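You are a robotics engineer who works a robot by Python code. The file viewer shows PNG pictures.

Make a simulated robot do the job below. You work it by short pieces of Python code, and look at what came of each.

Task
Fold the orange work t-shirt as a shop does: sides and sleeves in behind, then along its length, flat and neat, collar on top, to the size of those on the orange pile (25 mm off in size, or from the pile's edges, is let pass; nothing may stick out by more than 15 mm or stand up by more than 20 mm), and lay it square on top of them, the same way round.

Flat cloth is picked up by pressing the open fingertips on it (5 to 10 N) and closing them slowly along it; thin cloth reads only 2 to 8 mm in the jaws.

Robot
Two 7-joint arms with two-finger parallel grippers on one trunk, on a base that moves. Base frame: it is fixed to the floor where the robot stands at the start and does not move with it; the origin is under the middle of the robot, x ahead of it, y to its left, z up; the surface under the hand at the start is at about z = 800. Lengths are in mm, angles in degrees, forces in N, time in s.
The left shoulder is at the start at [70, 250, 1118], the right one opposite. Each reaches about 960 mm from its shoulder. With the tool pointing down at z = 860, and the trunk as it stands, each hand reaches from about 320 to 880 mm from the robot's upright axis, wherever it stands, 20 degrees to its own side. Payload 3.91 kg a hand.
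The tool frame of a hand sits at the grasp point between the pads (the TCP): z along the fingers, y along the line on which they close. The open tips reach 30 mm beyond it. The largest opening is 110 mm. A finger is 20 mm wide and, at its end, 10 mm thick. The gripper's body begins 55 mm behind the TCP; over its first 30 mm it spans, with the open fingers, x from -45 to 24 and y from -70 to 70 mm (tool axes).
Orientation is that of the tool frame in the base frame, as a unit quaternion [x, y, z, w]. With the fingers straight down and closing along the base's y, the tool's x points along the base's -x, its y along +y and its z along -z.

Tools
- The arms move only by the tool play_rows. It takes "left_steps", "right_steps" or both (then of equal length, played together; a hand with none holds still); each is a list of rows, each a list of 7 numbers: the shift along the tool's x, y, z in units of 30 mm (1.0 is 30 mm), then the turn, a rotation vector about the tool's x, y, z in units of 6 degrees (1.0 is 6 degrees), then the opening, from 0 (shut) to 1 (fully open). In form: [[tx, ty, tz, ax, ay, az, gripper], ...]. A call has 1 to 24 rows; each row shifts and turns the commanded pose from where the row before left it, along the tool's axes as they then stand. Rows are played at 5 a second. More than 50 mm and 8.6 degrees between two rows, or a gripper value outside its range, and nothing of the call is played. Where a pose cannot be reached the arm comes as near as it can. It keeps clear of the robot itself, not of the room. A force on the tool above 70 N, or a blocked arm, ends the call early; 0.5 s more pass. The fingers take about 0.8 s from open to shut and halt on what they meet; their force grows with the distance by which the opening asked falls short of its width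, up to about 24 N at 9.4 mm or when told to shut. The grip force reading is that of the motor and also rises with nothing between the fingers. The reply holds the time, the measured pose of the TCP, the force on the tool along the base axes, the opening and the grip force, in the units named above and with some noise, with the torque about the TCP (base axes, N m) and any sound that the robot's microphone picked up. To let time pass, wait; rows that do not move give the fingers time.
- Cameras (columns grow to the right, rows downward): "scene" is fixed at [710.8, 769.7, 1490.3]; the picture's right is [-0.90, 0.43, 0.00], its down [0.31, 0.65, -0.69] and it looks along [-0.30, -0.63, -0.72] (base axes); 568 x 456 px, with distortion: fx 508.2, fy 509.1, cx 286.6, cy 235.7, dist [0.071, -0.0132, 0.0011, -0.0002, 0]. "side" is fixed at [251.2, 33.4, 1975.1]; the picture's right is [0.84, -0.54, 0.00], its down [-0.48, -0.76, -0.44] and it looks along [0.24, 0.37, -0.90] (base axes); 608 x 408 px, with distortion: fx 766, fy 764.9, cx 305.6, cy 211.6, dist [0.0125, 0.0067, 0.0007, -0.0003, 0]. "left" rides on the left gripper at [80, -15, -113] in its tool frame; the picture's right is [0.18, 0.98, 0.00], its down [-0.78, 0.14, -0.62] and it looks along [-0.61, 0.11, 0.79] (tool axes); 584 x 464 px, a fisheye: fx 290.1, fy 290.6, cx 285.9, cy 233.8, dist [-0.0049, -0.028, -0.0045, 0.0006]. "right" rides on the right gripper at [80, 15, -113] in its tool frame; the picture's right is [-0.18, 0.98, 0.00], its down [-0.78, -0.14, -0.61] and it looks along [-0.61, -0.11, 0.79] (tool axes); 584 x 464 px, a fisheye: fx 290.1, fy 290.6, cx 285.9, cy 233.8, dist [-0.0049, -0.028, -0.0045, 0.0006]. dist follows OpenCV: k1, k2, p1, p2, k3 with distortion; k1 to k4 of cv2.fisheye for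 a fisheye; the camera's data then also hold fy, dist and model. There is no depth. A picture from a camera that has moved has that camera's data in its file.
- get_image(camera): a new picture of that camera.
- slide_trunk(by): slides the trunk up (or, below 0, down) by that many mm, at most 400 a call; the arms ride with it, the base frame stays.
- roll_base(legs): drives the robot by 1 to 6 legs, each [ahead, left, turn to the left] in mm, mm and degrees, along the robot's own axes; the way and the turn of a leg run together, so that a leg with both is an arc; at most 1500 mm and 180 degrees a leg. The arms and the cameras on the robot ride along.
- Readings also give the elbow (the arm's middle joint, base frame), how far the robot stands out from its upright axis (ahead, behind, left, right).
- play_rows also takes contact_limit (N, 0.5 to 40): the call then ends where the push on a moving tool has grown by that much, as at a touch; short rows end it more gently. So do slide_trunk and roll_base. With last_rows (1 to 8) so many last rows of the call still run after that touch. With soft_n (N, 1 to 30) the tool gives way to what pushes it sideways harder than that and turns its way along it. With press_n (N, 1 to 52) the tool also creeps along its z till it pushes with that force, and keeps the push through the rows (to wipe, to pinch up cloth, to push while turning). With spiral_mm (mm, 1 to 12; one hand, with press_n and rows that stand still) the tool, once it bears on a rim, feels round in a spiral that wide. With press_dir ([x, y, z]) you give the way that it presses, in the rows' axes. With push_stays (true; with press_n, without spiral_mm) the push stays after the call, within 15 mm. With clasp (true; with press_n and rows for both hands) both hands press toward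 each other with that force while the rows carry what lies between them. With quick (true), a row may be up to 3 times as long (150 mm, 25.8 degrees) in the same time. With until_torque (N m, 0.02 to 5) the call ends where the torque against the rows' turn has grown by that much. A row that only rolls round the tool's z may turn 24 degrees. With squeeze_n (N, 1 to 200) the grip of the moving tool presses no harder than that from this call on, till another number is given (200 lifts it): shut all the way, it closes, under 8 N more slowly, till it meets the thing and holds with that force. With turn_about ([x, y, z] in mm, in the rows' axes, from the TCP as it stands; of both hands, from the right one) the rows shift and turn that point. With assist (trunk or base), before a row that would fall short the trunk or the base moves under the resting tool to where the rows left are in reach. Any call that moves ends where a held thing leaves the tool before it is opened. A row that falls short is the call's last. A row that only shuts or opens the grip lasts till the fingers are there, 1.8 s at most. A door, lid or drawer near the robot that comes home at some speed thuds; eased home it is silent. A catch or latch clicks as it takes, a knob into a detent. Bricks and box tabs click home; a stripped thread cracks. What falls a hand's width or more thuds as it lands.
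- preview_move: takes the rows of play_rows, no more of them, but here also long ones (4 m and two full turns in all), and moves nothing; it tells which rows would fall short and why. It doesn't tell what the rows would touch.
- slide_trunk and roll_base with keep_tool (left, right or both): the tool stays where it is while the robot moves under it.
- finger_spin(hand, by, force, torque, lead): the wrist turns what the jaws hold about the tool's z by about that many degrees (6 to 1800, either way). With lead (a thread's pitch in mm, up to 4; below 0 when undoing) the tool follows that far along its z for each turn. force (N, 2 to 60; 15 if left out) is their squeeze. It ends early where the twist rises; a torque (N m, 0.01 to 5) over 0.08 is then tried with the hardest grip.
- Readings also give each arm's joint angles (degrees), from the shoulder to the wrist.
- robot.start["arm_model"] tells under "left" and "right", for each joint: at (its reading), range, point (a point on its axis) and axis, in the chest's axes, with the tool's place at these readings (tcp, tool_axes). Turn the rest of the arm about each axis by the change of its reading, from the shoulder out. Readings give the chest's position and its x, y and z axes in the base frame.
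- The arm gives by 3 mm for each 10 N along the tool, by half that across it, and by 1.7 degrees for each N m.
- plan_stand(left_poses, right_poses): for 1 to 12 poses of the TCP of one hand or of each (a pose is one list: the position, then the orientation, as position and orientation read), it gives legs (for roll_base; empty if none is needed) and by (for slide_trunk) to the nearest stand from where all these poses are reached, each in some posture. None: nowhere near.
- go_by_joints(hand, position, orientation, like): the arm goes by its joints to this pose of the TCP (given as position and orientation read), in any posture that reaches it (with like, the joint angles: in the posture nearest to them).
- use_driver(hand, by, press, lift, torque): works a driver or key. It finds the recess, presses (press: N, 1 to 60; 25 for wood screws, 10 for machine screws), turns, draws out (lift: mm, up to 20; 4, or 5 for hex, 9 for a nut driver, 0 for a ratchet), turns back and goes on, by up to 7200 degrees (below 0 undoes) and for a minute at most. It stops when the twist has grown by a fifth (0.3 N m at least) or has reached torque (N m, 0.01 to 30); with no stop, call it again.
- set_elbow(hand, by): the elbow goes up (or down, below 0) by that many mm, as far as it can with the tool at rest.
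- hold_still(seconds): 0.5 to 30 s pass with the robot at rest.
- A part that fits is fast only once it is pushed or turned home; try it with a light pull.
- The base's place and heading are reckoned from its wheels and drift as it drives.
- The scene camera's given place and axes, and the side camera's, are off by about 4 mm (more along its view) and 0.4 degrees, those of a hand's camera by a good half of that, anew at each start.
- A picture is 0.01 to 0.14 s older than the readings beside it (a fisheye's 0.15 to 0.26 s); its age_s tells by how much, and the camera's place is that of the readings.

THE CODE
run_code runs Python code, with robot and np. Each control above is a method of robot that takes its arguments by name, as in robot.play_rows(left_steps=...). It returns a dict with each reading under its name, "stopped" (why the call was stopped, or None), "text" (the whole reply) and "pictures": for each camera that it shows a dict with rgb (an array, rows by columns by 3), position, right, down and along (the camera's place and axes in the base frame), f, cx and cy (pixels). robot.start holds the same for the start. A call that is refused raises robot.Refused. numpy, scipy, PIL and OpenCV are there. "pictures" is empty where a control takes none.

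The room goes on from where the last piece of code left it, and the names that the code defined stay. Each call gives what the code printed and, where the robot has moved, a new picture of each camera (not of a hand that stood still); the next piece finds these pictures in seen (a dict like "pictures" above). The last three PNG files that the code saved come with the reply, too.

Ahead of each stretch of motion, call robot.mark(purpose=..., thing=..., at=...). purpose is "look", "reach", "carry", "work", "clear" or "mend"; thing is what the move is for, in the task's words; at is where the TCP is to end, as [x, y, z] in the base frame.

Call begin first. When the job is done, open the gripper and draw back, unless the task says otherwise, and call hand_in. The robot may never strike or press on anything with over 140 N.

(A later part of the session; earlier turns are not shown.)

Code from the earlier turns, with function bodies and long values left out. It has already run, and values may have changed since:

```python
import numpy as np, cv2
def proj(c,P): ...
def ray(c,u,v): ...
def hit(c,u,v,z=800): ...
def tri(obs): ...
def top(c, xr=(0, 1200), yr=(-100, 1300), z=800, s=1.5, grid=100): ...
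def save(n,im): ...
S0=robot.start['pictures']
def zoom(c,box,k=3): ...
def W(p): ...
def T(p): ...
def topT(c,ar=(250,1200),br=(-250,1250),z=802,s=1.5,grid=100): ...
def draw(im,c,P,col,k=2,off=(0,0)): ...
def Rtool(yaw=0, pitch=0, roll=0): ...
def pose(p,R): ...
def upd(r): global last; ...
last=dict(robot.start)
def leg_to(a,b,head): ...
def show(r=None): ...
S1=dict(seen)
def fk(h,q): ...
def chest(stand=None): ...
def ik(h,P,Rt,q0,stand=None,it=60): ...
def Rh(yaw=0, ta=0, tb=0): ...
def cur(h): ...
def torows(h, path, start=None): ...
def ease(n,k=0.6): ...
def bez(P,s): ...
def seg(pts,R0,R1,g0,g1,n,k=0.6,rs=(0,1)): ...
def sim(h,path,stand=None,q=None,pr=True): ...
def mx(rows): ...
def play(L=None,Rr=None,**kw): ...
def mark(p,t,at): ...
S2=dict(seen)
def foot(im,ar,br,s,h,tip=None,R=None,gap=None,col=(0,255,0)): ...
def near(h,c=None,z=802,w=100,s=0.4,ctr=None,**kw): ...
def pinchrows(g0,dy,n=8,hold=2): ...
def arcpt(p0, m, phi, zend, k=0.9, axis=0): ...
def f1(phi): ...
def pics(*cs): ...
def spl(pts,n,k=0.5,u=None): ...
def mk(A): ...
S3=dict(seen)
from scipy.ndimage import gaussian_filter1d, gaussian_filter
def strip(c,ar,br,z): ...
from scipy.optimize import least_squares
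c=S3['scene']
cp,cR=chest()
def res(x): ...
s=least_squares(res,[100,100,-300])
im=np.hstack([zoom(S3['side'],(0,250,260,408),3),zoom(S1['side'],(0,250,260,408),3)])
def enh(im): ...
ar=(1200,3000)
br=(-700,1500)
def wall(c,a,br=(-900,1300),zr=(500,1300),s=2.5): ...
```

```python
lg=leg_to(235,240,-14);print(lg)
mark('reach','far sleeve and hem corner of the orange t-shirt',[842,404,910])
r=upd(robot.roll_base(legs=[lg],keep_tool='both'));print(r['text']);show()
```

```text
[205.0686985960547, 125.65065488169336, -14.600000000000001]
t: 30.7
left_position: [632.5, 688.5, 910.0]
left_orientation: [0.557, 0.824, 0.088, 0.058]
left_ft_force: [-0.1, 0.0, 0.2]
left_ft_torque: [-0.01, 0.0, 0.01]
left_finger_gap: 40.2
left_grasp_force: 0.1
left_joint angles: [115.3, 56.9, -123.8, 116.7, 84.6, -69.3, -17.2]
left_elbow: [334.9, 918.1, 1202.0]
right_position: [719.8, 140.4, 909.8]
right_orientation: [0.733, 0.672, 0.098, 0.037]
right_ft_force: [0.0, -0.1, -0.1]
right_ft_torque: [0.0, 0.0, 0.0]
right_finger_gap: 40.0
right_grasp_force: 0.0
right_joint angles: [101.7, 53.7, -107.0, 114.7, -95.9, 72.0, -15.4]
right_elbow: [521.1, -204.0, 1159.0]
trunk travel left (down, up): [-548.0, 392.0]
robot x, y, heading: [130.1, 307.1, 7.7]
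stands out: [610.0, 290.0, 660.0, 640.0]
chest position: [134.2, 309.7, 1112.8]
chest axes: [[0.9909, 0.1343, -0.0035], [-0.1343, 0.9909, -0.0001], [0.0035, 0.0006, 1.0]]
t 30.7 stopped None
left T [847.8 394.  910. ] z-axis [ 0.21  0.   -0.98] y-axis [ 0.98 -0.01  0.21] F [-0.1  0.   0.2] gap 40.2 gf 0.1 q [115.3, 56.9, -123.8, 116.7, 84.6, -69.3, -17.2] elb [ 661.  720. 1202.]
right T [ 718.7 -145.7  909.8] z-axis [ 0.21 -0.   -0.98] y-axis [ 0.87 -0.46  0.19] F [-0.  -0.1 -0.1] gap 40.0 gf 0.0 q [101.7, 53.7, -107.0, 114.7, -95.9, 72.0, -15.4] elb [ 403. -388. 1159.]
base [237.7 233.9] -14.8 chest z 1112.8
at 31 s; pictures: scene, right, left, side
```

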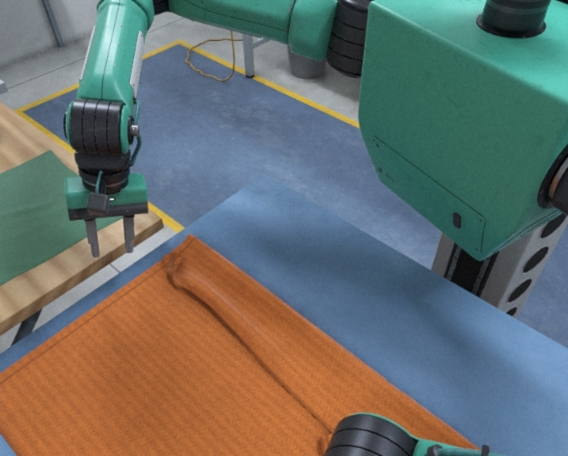

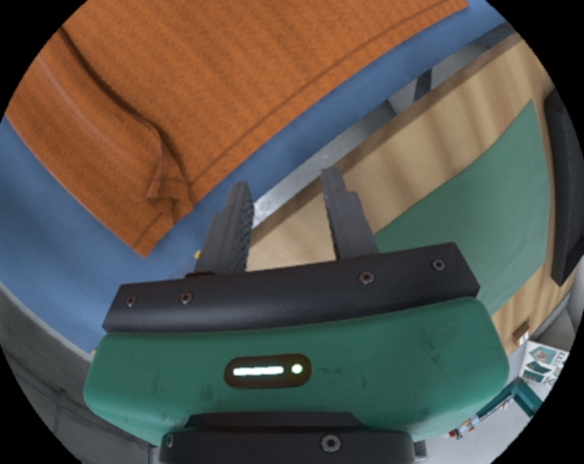

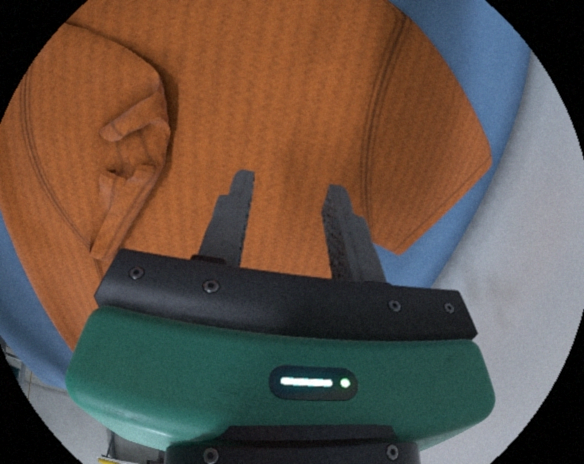

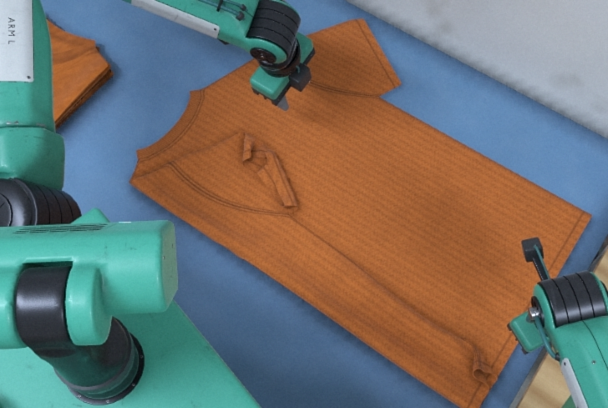

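```python
tp,R=cur('left');pl=seg([tp,[1040,395,885],[1094,395,826]],R,Rh(0,30),40,30,16,k=0.4,rs=(0,0.9))
tp,R=cur('right');pr=seg([tp,[950,-120,890],[965,-117,828]],R,Rh(-135),40,34,16,k=0.4)
sim('left',pl);sim('right',pr)
print(robot.preview_move(left_steps=torows('left',pl),right_steps=torows('right',pr))['text'],mx(torows('left',pl)))
mark('reach','far sleeve and hem corner of the orange t-shirt',[1079,395,852])
r=play(pl,pr)
S=pics('left','right')
save('a.png',np.hstack([near('left',S['left']),near('right',S['right'])]))
```

```text
left worst [0.1 0. ] q [  98.   43. -119.   78.   74.  -50.   61.] elbow [ 729.  630. 1148.] zmin 1148
right worst [0.3 0. ] q [  90.   13. -104.   43.  -80.   81.  -30.] elbow [ 606. -192. 1106.] zmin 1106
every row is in reach (np.float64(20.2), np.float64(7.8))
{'left_steps': (np.float64(20.2), np.float64(7.8)), 'right_steps': (np.float64(24.2), np.float64(1.6))}
t 34.9 stopped None
left T [1079.1  395.1  852.2] z-axis [ 0.5  -0.   -0.87] y-axis [0. 1. 0.] F [-0.2  0.1  0.2] gap 31.0 gf 0.0 q [98.7, 43.3, -118.8, 79.2, 72.9, -50.9, 61.4] elb [ 728.  636. 1150.]
right T [ 965.2 -117.3  858.4] z-axis [-0.   -0.01 -1.  ] y-axis [ 0.71 -0.71  0.  ] F [-0.1  0.   0. ] gap 33.9 gf 0.2 q [90.1, 13.7, -103.5, 45.3, -80.7, 80.4, -29.0] elb [ 603. -198. 1110.]
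base [237.7 233.9] -14.8 chest z 1113.3
Traceback (most recent call last):
  File "code26", line 9, in <module>
    save('a.png',np.hstack([near('left',S['left']),near('right',S['right'])]))
                 ~~~~~~~~~^^^^^^^^^^^^^^^^^^^^^^^^^^^^^^^^^^^^^^^^^^^^^^^^^^^
ValueError: all the input array dimensions except for the concatenation axis must match exactly, but along dimension 0, the array at index 0 has size 500 and the array at index 1 has size 501
at 35 s; pictures: scene, right, left, side
```

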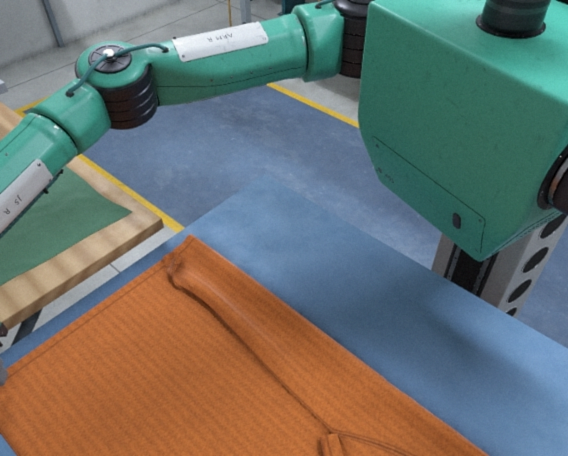

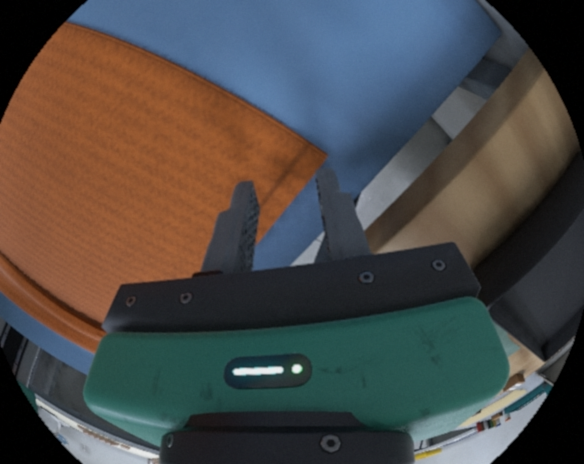

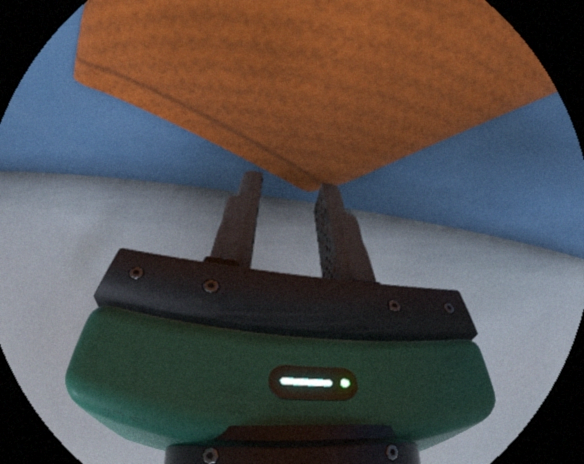

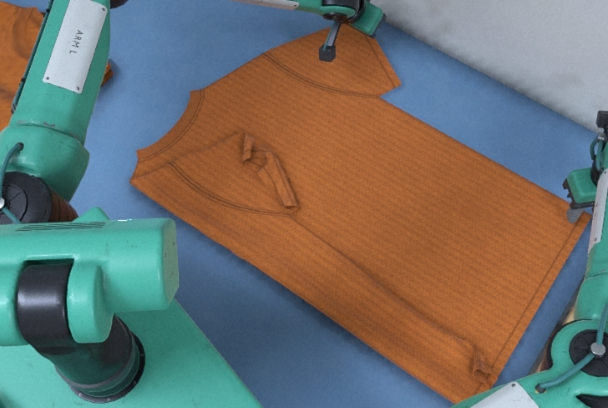

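```python
def hs(L):
    h=min(i.shape[0] for i in L);return np.hstack([i[:h] for i in L])
S4=dict(seen)
save('a.png',hs([near('left',z=803),near('right',z=803)]))
for z in(800,803,806):
    print(z,'cuff corner',T(hit(S4['left'],74,78,z)).round(0),'tip',T(hit(S4['left'],311,192,z)).round(0),'hem',T(hit(S4['right'],328,155,z)).round(0),'tcorner',T(hit(S4['right'],501,35,z)).round(0))
```

```text
800 cuff corner [1038.  265.  800.] tip [1132.  418.  800.] hem [ 991. -134.  800.] tcorner [1147. -171.  800.]
803 cuff corner [1036.  269.  803.] tip [1127.  417.  803.] hem [ 992. -133.  803.] tcorner [1145. -169.  803.]
806 cuff corner [1033.  272.  806.] tip [1122.  416.  806.] hem [ 992. -132.  806.] tcorner [1143. -167.  806.]
at 35 s; pictures: a.png
```

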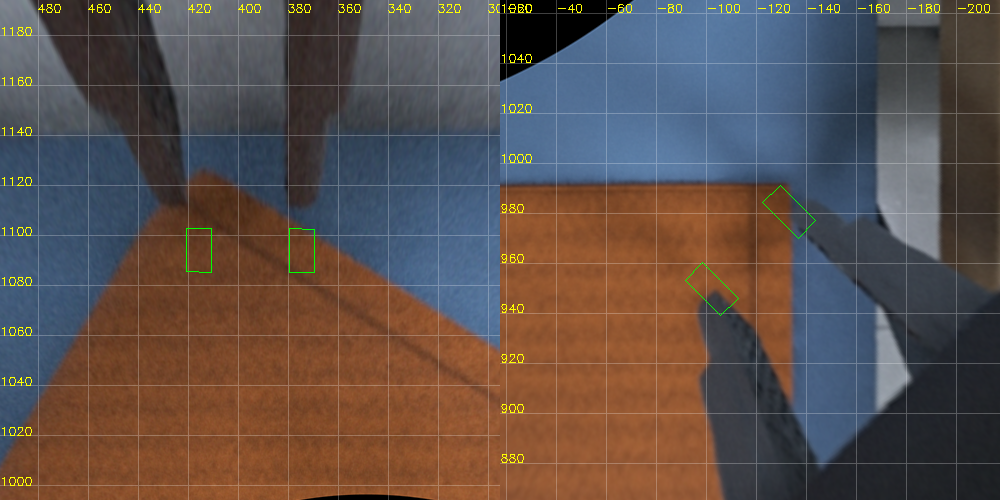

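```python
mark('reach','far sleeve and hem corner of the orange t-shirt',[1091,406,835])
tp,R=cur('left');pl=seg([tp,[1103,406,822],[1104,406,813]],R,Rh(0,30),31,31,3)
tp,R=cur('right');pr=seg([tp,[968,-109,820],[968,-109,808]],R,Rh(-135),34,34,3)
r=play(pl,pr)
r=upd(robot.play_rows(left_steps=[[0,0,0,0,0,0,31/110]]*5,right_steps=[[0,0,0,0,0,0,34/110]]*5,press_n=7));show(r)
if min(last['left_ft_force'][2],last['right_ft_force'][2])>4.5:
    mark('work','pinch the far sleeve and hem corner',[1091,406,835])
    r=upd(robot.play_rows(left_steps=pinchrows(31,0,7),right_steps=pinchrows(34,-15,7),press_n=7));show(r)
```

```text
{'left_steps': (np.float64(8.6), np.float64(0.1)), 'right_steps': (np.float64(9.6), np.float64(0.2))}
t 36.0 stopped None
left T [1089.1  405.9  839.6] z-axis [ 0.5  -0.   -0.87] y-axis [0. 1. 0.] F [0.  0.1 0.1] gap 31.0 gf 0.1 q [96.9, 43.2, -118.4, 76.4, 73.5, -49.3, 59.1] elb [ 729.  635. 1141.]
right T [ 967.9 -109.3  838.1] z-axis [-0.    0.01 -1.  ] y-axis [ 0.71 -0.71 -0.  ] F [-0.1 -0.2  0.2] gap 33.9 gf 0.2 q [88.3, 12.4, -103.4, 43.4, -80.8, 79.1, -29.5] elb [ 607. -190. 1097.]
base [237.7 233.9] -14.8 chest z 1113.4
t 37.3 stopped None
left T [1092.6  405.6  836. ] z-axis [ 0.5  -0.   -0.87] y-axis [ 0.  1. -0.] F [-1.5  0.5  5.9] gap 31.0 gf 0.1 q [96.1, 42.7, -118.1, 75.0, 73.7, -48.7, 58.5] elb [ 731.  631. 1137.]
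right T [ 967.8 -109.3  835.5] z-axis [ 0.  0. -1.] y-axis [ 0.71 -0.71 -0.  ] F [1.  0.  7.4] gap 33.9 gf 0.4 q [88.0, 12.2, -103.4, 43.0, -81.0, 78.7, -29.7] elb [ 607. -188. 1095.]
base [237.7 233.9] -14.8 chest z 1113.3
t 39.3 stopped None
left T [1093.1  404.3  835.6] z-axis [ 0.51 -0.   -0.86] y-axis [-0.  1. -0.] F [-1.3 -0.7  7. ] gap 3.7 gf 5.2 q [96.0, 42.5, -118.0, 74.9, 73.4, -48.6, 58.8] elb [ 732.  630. 1136.]
right T [957.3 -98.8 835.3] z-axis [ 0.01  0.   -1.  ] y-axis [ 0.71 -0.71  0.  ] F [ 0.2 -1.2  6.7] gap 0.0 gf 19.2 q [88.5, 13.8, -103.8, 48.3, -81.6, 78.1, -26.1] elb [ 603. -198. 1099.]
base [237.7 233.9] -14.8 chest z 1113.2
at 39 s; pictures: scene, right, left, side
```

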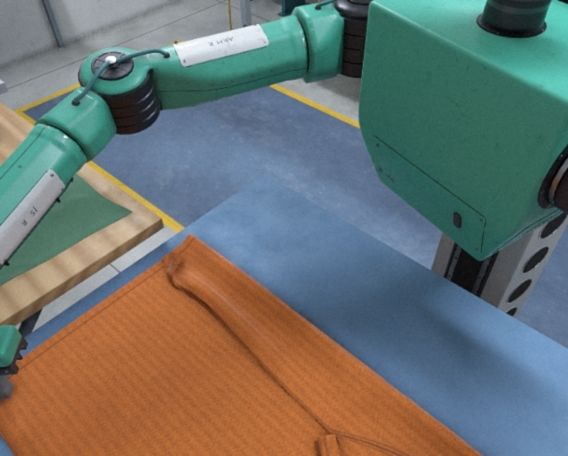

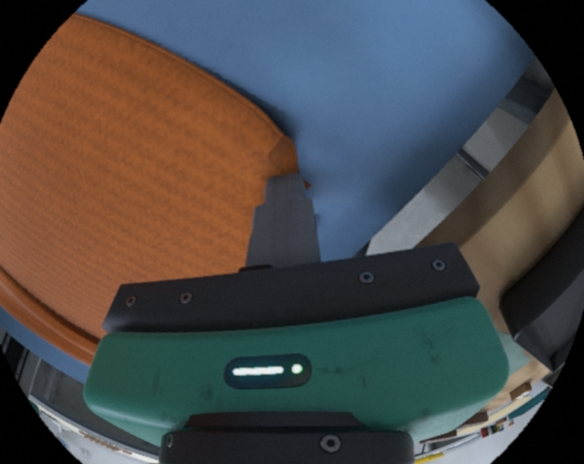

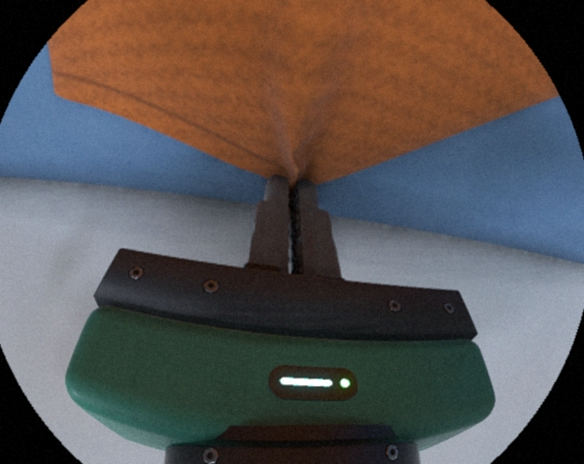

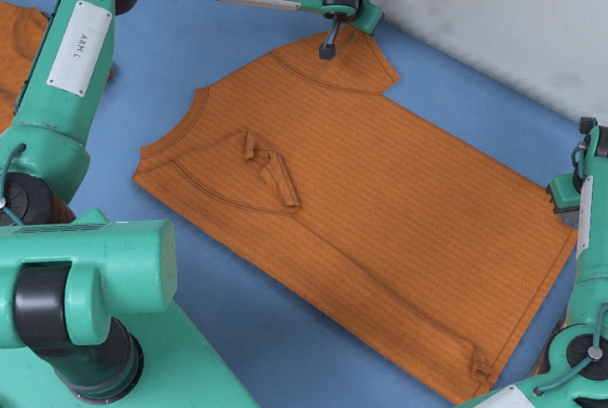

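```python
S=pics('left','right','side','scene')
r=robot.get_image(camera='right');print({k:v for k,v in r.items() if k not in('pictures',)})
save('a.png',hs([zoom(S['right'],(200,80,380,260),4),zoom(S['left'],(200,90,380,270),4)]))
save('b.png',hs([zoom(S['side'],(508,150,608,280),6),zoom(S['scene'],(0,310,100,440),6)]))
save('c.png',topT(S['side'],ar=(500,1200),br=(-200,700),z=805,s=1.0,grid=50))
```

```text
{'stopped': None, 'text': 'taken', 'taken': ''}
at 39 s; pictures: a.png, b.png, c.png
```

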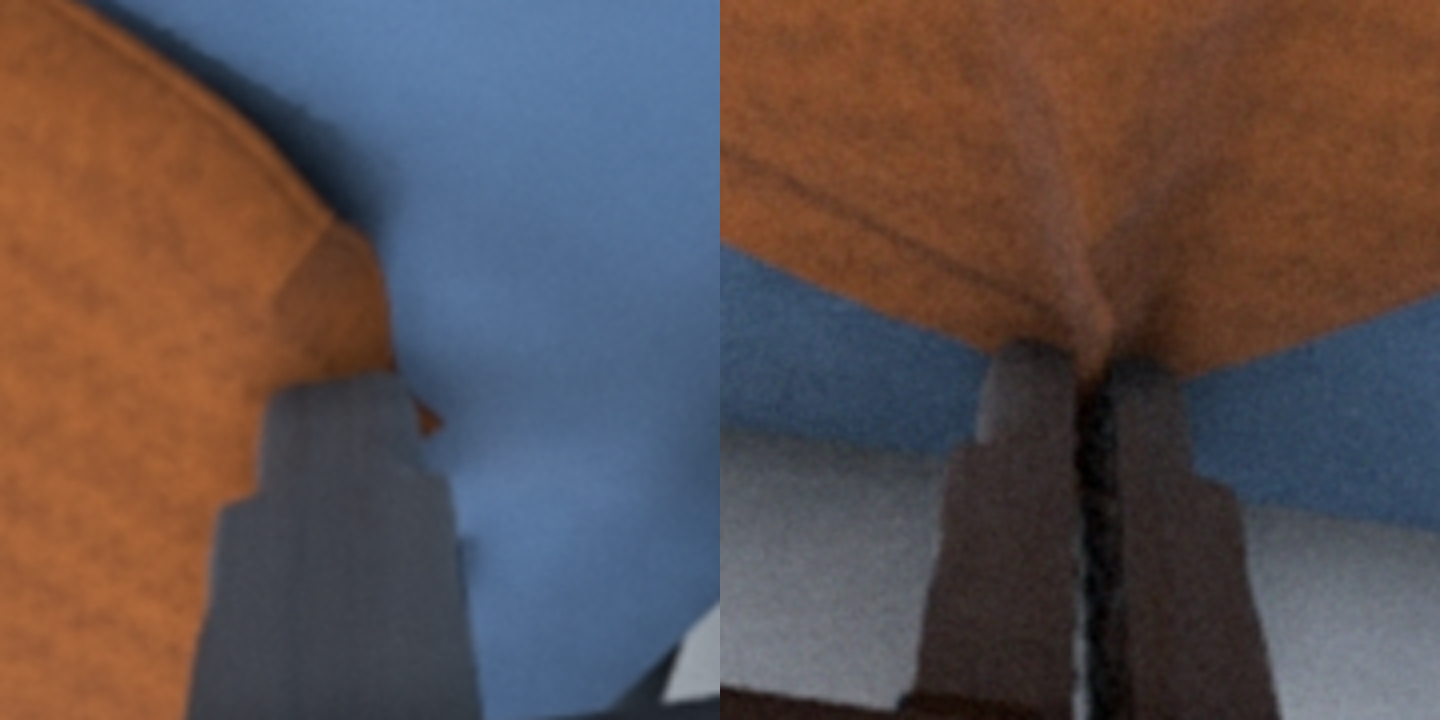

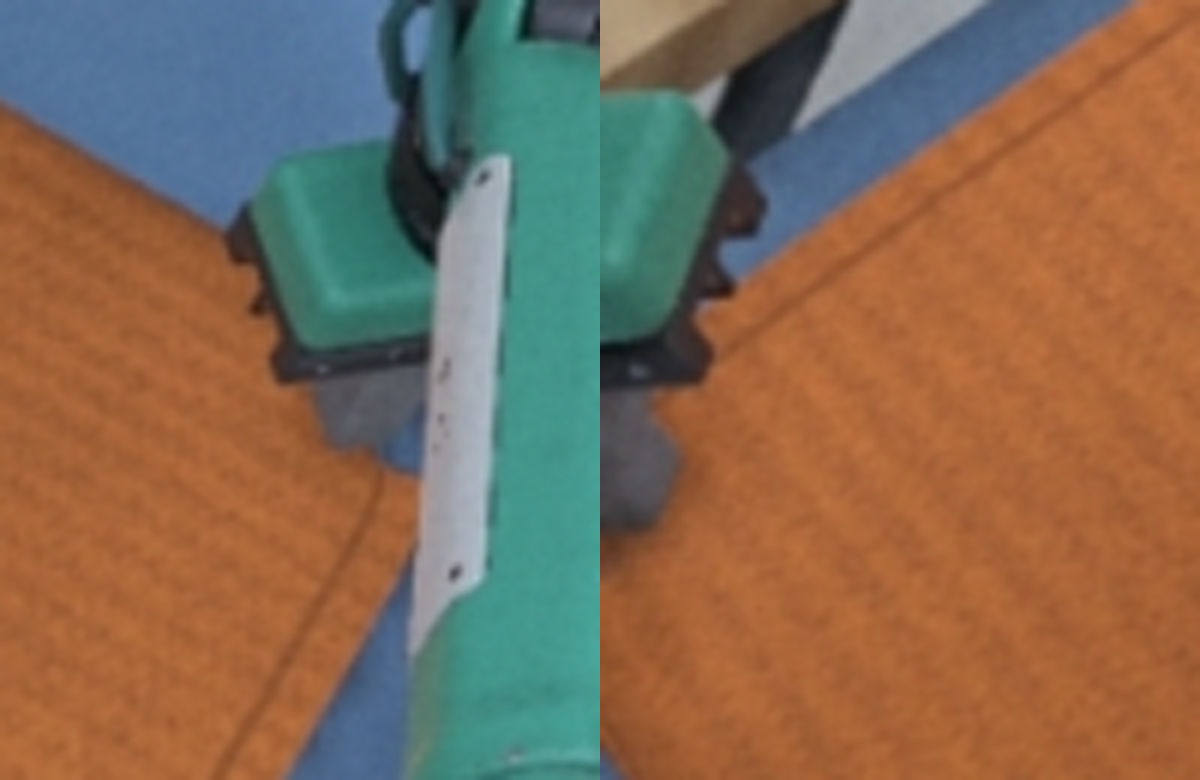

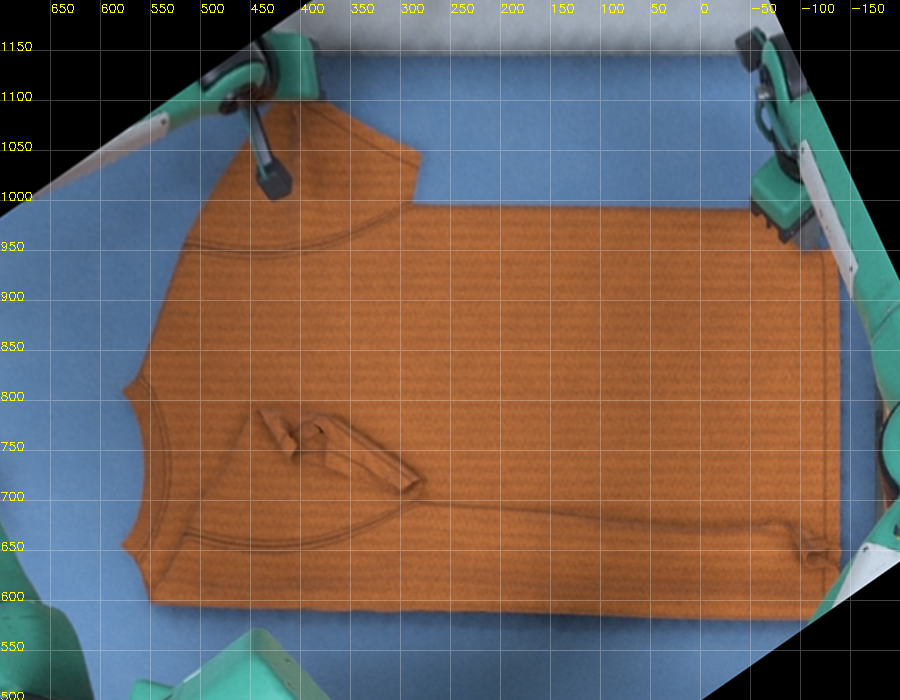

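```python
mark('mend','far hem corner of the orange t-shirt',[968,-109,835])
rows=[[0,17/6/30,0,0,0,0,36*(i+1)/6/110] for i in range(6)]
r=upd(robot.play_rows(right_steps=rows,press_n=5));show(r)
S=pics('right','side')
save('a.png',hs([zoom(S['right'],(200,80,380,260),3),near('right',S['right'],z=803),near('right',S['side'],z=803)]))
```

```text
t 40.9 stopped None
left T [1093.1  404.3  835.6] z-axis [ 0.51 -0.   -0.86] y-axis [-0.  1. -0.] F [-1.  -0.9  7.2] gap 3.7 gf 5.0 q [96.0, 42.5, -118.0, 74.9, 73.4, -48.6, 58.8] elb [ 732.  630. 1136.]
right T [ 968.9 -109.7  835.7] z-axis [-0.  0. -1.] y-axis [ 0.7  -0.71 -0.  ] F [-0.9  0.7  5.5] gap 35.5 gf 0.1 q [87.9, 11.8, -103.3, 42.1, -81.0, 79.0, -29.8] elb [ 609. -185. 1094.]
base [237.7 233.9] -14.8 chest z 1113.2
at 41 s; pictures: scene, right, side, a.png
```

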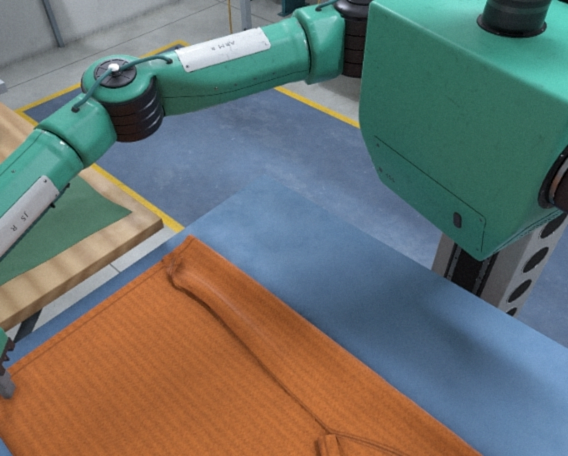

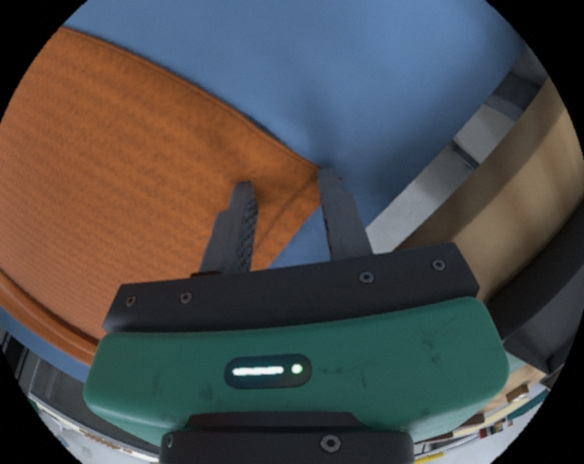

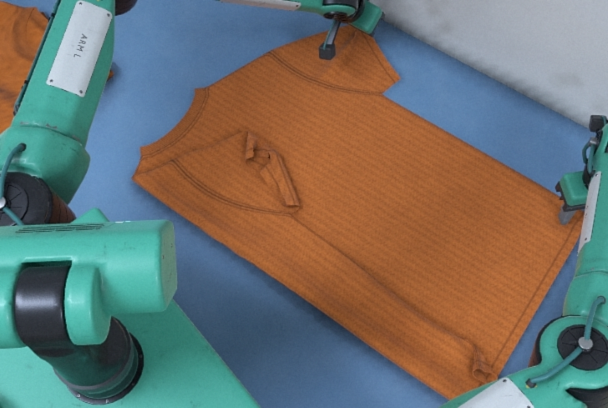

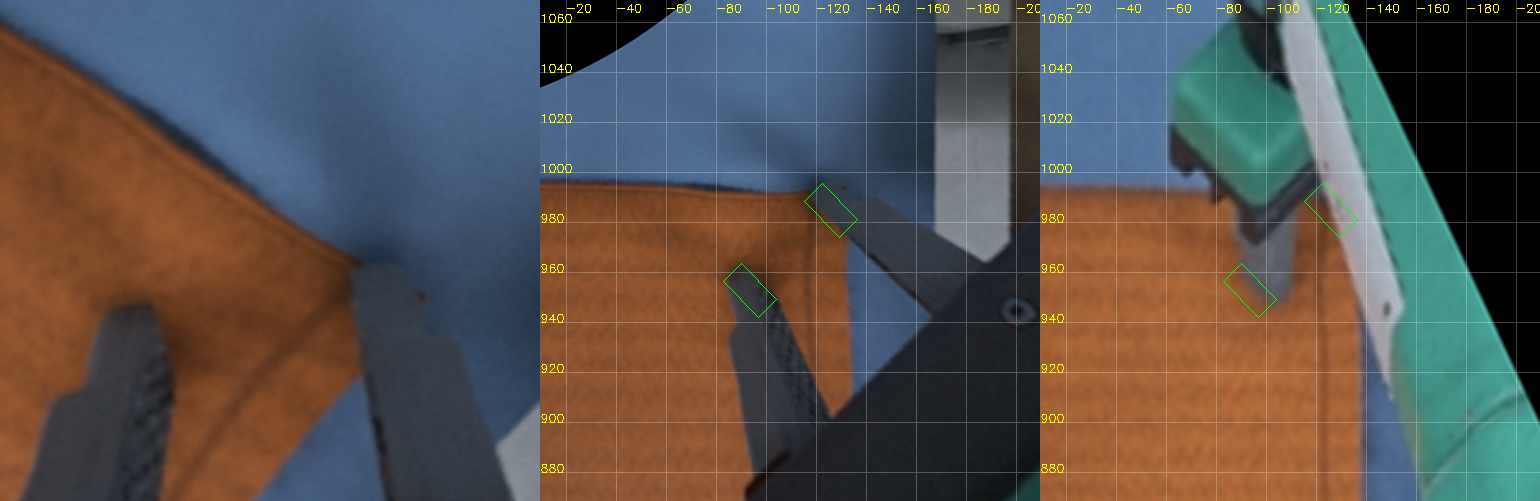

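```python
mark('mend','far hem corner of the orange t-shirt',[961,-102,835])
R=Rh(-135)
pr=[(np.array([969,-110,813.]),R,36),(np.array([965,-106,815.]),R,46),(np.array([961,-102,812.]),R,46),(np.array([961,-102,808.]),R,46)]
r=upd(robot.play_rows(right_steps=torows('right',pr),left_steps=[[0,0,0,0,0,0,0]]*4));show(r)
r=upd(robot.play_rows(right_steps=[[0,0,0,0,0,0,46/110]]*4,press_n=7));show(r)
mark('work','pinch the far hem corner',[948,-89,835])
r=upd(robot.play_rows(right_steps=pinchrows(46,-18,8),press_n=7));show(r)
```

```text
t 42.1 stopped None
left T [1093.2  404.2  835.6] z-axis [ 0.5  -0.   -0.86] y-axis [ 0.  1. -0.] F [-1.4 -0.4  7.2] gap 3.7 gf 5.6 q [96.0, 42.6, -118.0, 74.9, 73.4, -48.6, 58.9] elb [ 732.  630. 1136.]
right T [ 961.3 -103.   835.9] z-axis [-0.  0. -1.] y-axis [ 0.71 -0.7  -0.  ] F [-0.5 -0.1  1.8] gap 45.6 gf 0.1 q [88.3, 13.1, -103.4, 46.2, -81.4, 78.7, -27.7] elb [ 605. -194. 1097.]
base [237.7 233.9] -14.8 chest z 1113.2
t 43.1 stopped None
left T [1093.1  404.3  835.6] z-axis [ 0.51 -0.   -0.86] y-axis [-0.  1. -0.] F [-1.  -0.9  6.9] gap 3.7 gf 5.5 q [95.9, 42.5, -118.0, 74.8, 73.4, -48.6, 58.8] elb [ 732.  630. 1136.]
right T [ 961.4 -102.9  835.3] z-axis [-0.  0. -1.] y-axis [ 0.71 -0.71 -0.  ] F [-1.5  0.4  7.5] gap 45.4 gf 0.0 q [88.2, 13.0, -103.5, 45.9, -81.5, 78.6, -27.8] elb [ 605. -193. 1097.]
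base [237.7 233.9] -14.8 chest z 1113.3
t 45.3 stopped None
left T [1093.2  404.2  835.6] z-axis [ 0.5  -0.   -0.86] y-axis [ 0.  1. -0.] F [-1.1 -0.5  7.2] gap 3.7 gf 5.4 q [96.0, 42.5, -118.0, 74.9, 73.4, -48.6, 58.8] elb [ 732.  630. 1136.]
right T [949.4 -91.4 835.5] z-axis [-0.  0. -1.] y-axis [ 0.71 -0.71 -0.  ] F [ 1.2 -1.   7.1] gap 2.2 gf 22.8 q [88.8, 14.6, -103.8, 51.2, -82.0, 78.2, -23.9] elb [ 600. -203. 1100.]
base [237.7 233.9] -14.8 chest z 1113.2
at 45 s; pictures: scene, right, side
```

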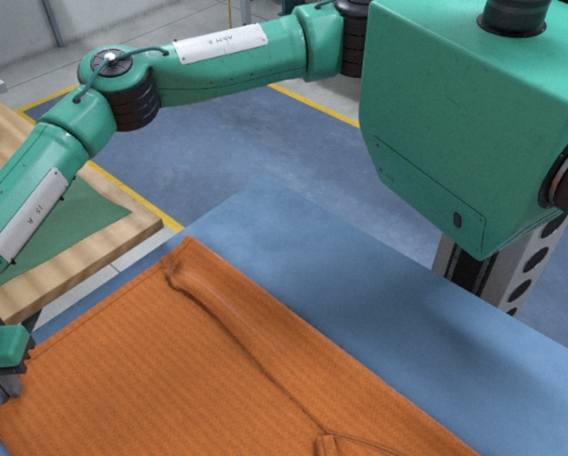

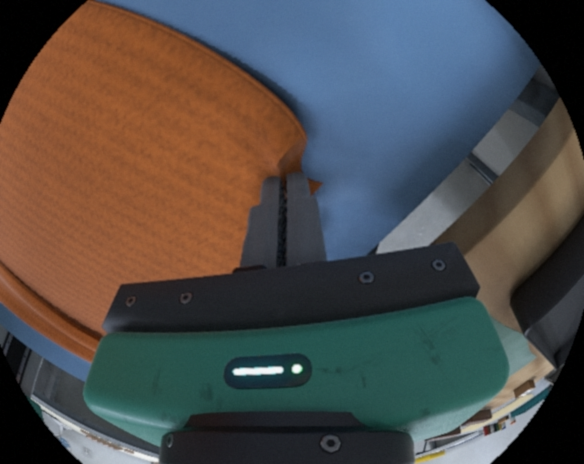

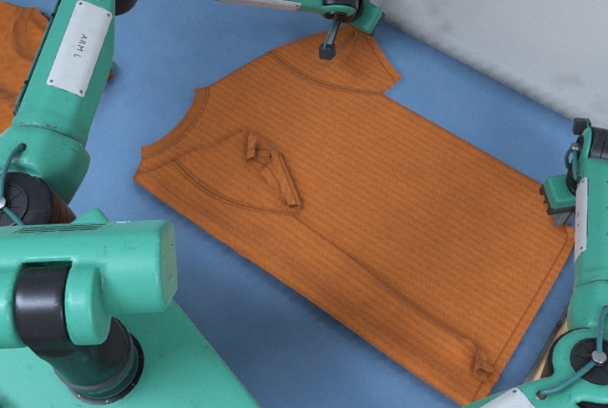

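```python
u=[0,0.12,0.45,0.82,1]
Lp=[[1108,404,809.5,0,30,0,0],[1090,404,840,0,30,0,0],[1010,404,922,0,32,0,0],[922,404,998,0,35,0,0],[880,404,1008,0,37,0,0]]
Rp=[[949.4,-91.4,805.5,-135,0,0,0],[944,-91.4,820,-133,0,0,0],[916,-91.4,858,-122,3,0,0],[882,-91.4,888,-106,8,0,0],[865,-91.4,891,-98,10,0,0]]
mark('work','fold the far side and sleeve in',[862,404,1032])
r=play(mk(spl(Lp,12,u=u)),mk(spl(Rp,12,u=u)))
S=pics('side')
save('a.png',topT(S['side'],ar=(500,1100),br=(-200,700),z=805,s=1.0,grid=50))
```

```text
{'left_steps': (np.float64(36.8), np.float64(0.8)), 'right_steps': (np.float64(15.4), np.float64(4.8))}
t 48.1 stopped None
left T [ 862.1  404.3 1029. ] z-axis [ 0.6  0.  -0.8] y-axis [-0.  1. -0.] F [-0.3  0.6 -0.2] gap 3.7 gf 4.7 q [121.8, 63.4, -114.7, 126.3, 67.1, -76.9, 80.2] elb [ 624.  753. 1209.]
right T [858.8 -91.2 916.9] z-axis [ 0.17  0.   -0.99] y-axis [ 0.98 -0.14  0.17] F [ 0.1  0.3 -0.2] gap 2.2 gf 22.5 q [97.7, 32.9, -102.4, 87.7, -89.7, 74.2, -42.0] elb [ 524. -306. 1155.]
base [237.7 233.9] -14.8 chest z 1113.0
at 48 s; pictures: scene, right, left, side, a.png
```

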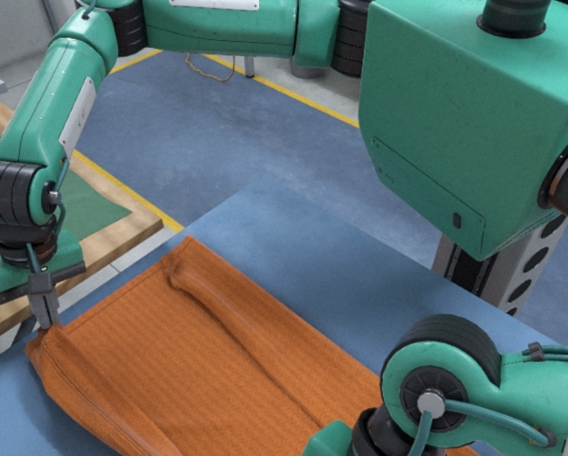

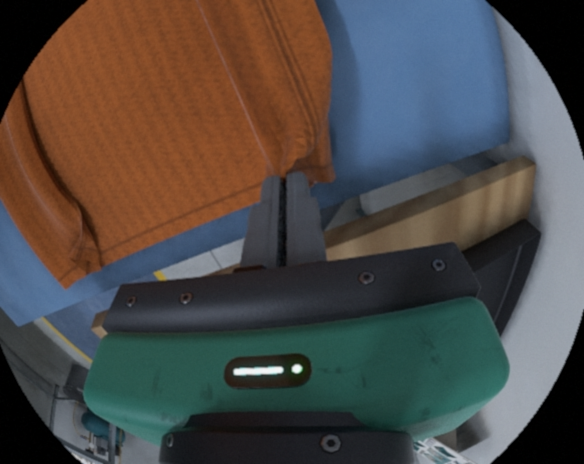

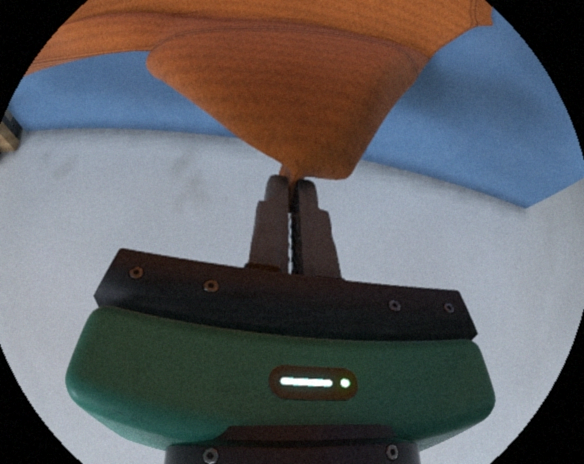

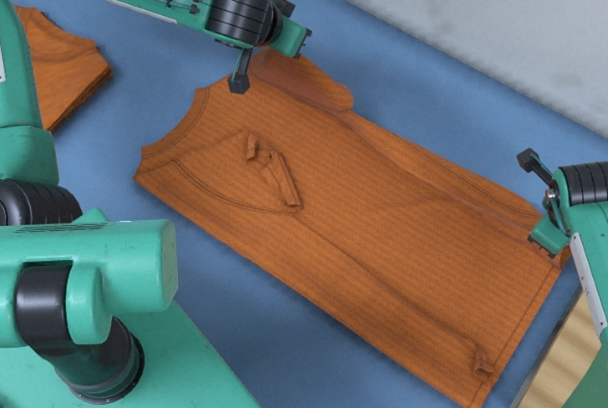

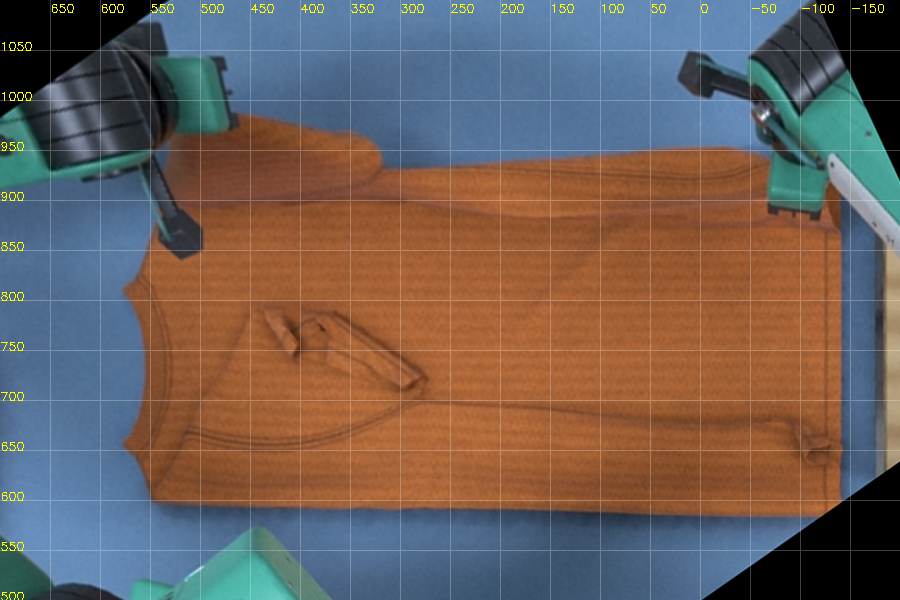

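```python
u=[0,0.35,1]
Lp=[[880,404,1008,0,37,0,0],[850,404,990,0,39,0,0],[795,404,937,0,41,0,0]]
Rp=[[864,-91.4,889,-98,10,0,0],[853,-91.4,882,-78,12,0,0],[832,-91.4,862,-45,16,0,0]]
mark('work','fold the far side and sleeve in',[776,404,960])
r=play(mk(spl(Lp,8,u=u,k=0.3)),mk(spl(Rp,8,u=u,k=0.3)))
S=pics('side')
save('a.png',topT(S['side'],ar=(500,1100),br=(-200,700),z=805,s=1.0,grid=50))
```

```text
{'left_steps': (np.float64(16.7), np.float64(0.8)), 'right_steps': (np.float64(6.6), np.float64(7.8))}
t 50.6 stopped None
left T [775.4 403.8 958.7] z-axis [ 0.66  0.01 -0.75] y-axis [-0.  1.  0.] F [-0.   0.2  0. ] gap 3.7 gf 4.9 q [115.2, 66.3, -119.9, 143.2, 48.8, -80.8, 97.1] elb [ 620.  765. 1179.]
right T [823.4 -90.6 890.3] z-axis [ 0.28 -0.   -0.96] y-axis [0.68 0.71 0.2 ] F [0.1 0.2 0. ] gap 2.1 gf 22.8 q [97.2, 38.4, -105.5, 99.4, -98.8, 67.0, -86.3] elb [ 496. -332. 1149.]
base [237.7 233.9] -14.8 chest z 1113.1
at 51 s; pictures: scene, right, left, side, a.png
```

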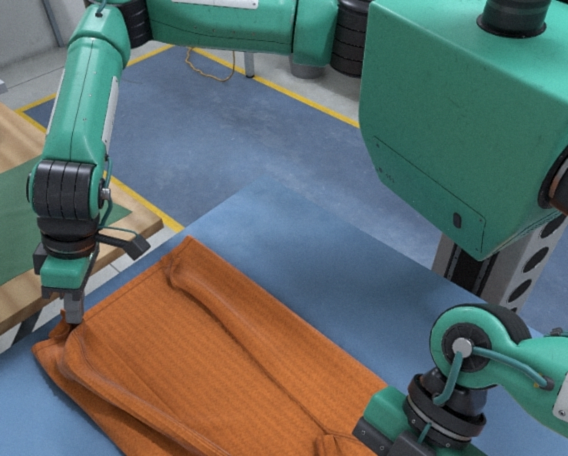

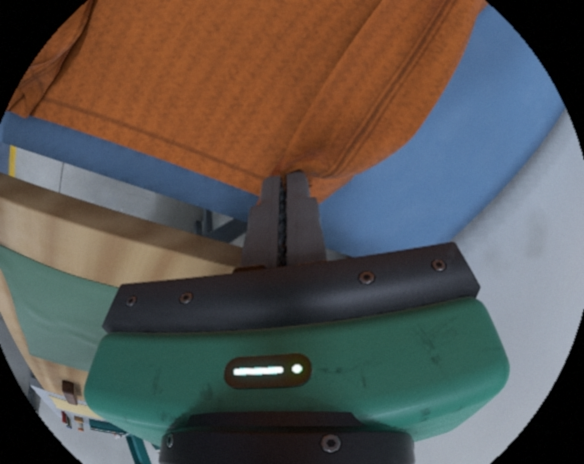

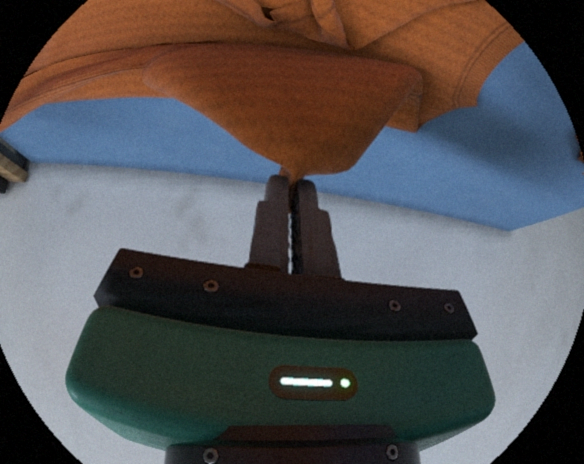

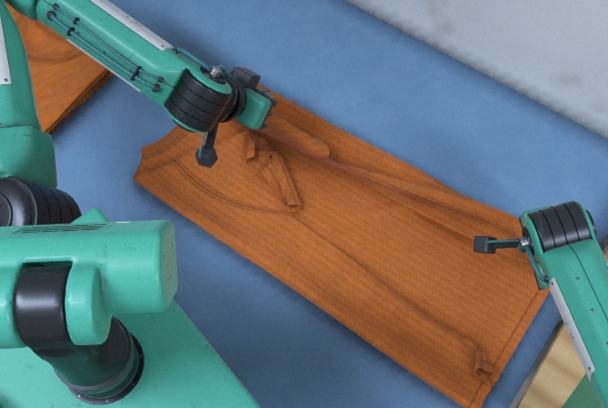

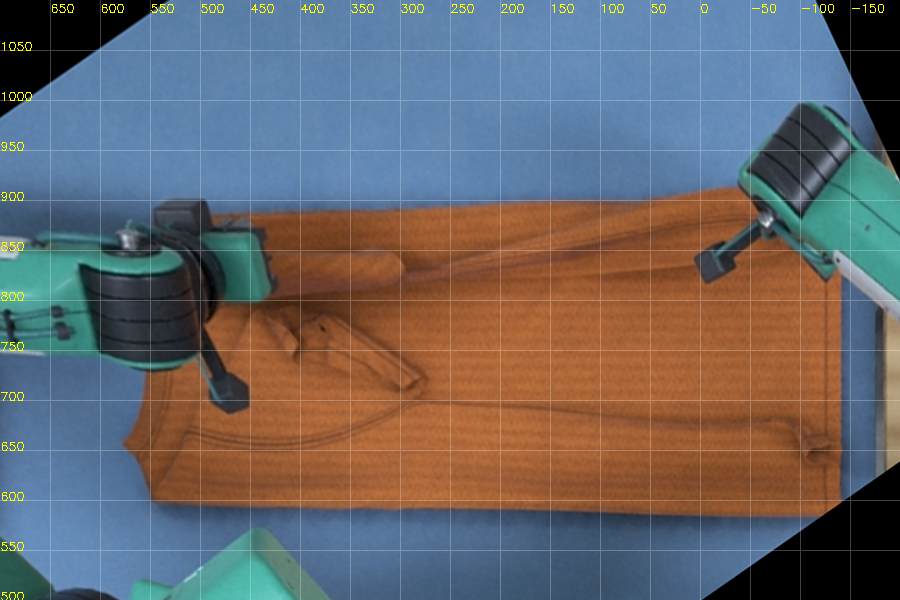

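```python
u=[0,0.5,1]
Lp=[[795,404,937,0,41,0,0],[738,404,882,0,31,0,0],[682,404,824,0,22,0,0]]
Rp=[[832,-91,862,-45,16,0,0],[810,-91,841,-45,22,0,0],[787,-91,818,-45,28,0,0]]
pl=mk(spl(Lp,8,u=u));pr=mk(spl(Rp,8,u=u));sim('left',pl)
print(robot.preview_move(left_steps=torows('left',pl),right_steps=torows('right',pr))['text'])
mark('work','fold the far side and sleeve in',[671,404,852])
r=play(pl,pr)
S=pics('side','scene')
save('a.png',np.vstack([topT(S[k],ar=(500,1000),br=(-200,700),z=810,s=1.0,grid=50) for k in('side','scene')]))
```

```text
left worst [35.9  3.5] q [  82.   66. -101.  141.   54.  -83.   94.] elbow [ 634.  757. 1085.] zmin 1085
left hand would fall short: row 3, 4, 5, 6, 8 (row 3: joint 4 at its end (1 is at the shoulder); short by 23.0 mm and 3.0 degrees; the last pose is in reach with the trunk moved by 100.0 mm; with assist the robot looks for a place from which the rows are in reach)
{'left_steps': (np.float64(23.9), np.float64(3.1)), 'right_steps': (np.float64(11.0), np.float64(1.9))}
t 52.1 stopped None
left T [756.7 403.1 939.9] z-axis [ 0.6 -0.  -0.8] y-axis [ 0.  1. -0.] F [-0.3  0.1  0. ] gap 3.7 gf 5.3 q [114.7, 66.2, -121.4, 144.3, 51.3, -79.9, 98.0] elb [ 622.  764. 1177.]
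right T [806.5 -91.6 875.9] z-axis [ 0.35  0.   -0.94] y-axis [0.67 0.7  0.25] F [-0.5  0.1 -0.1] gap 2.1 gf 22.4 q [96.1, 41.3, -106.5, 104.7, -105.3, 63.9, -81.3] elb [ 480. -345. 1140.]
base [237.7 233.9] -14.8 chest z 1111.9
at 52 s; pictures: scene, right, left, side, a.png
```

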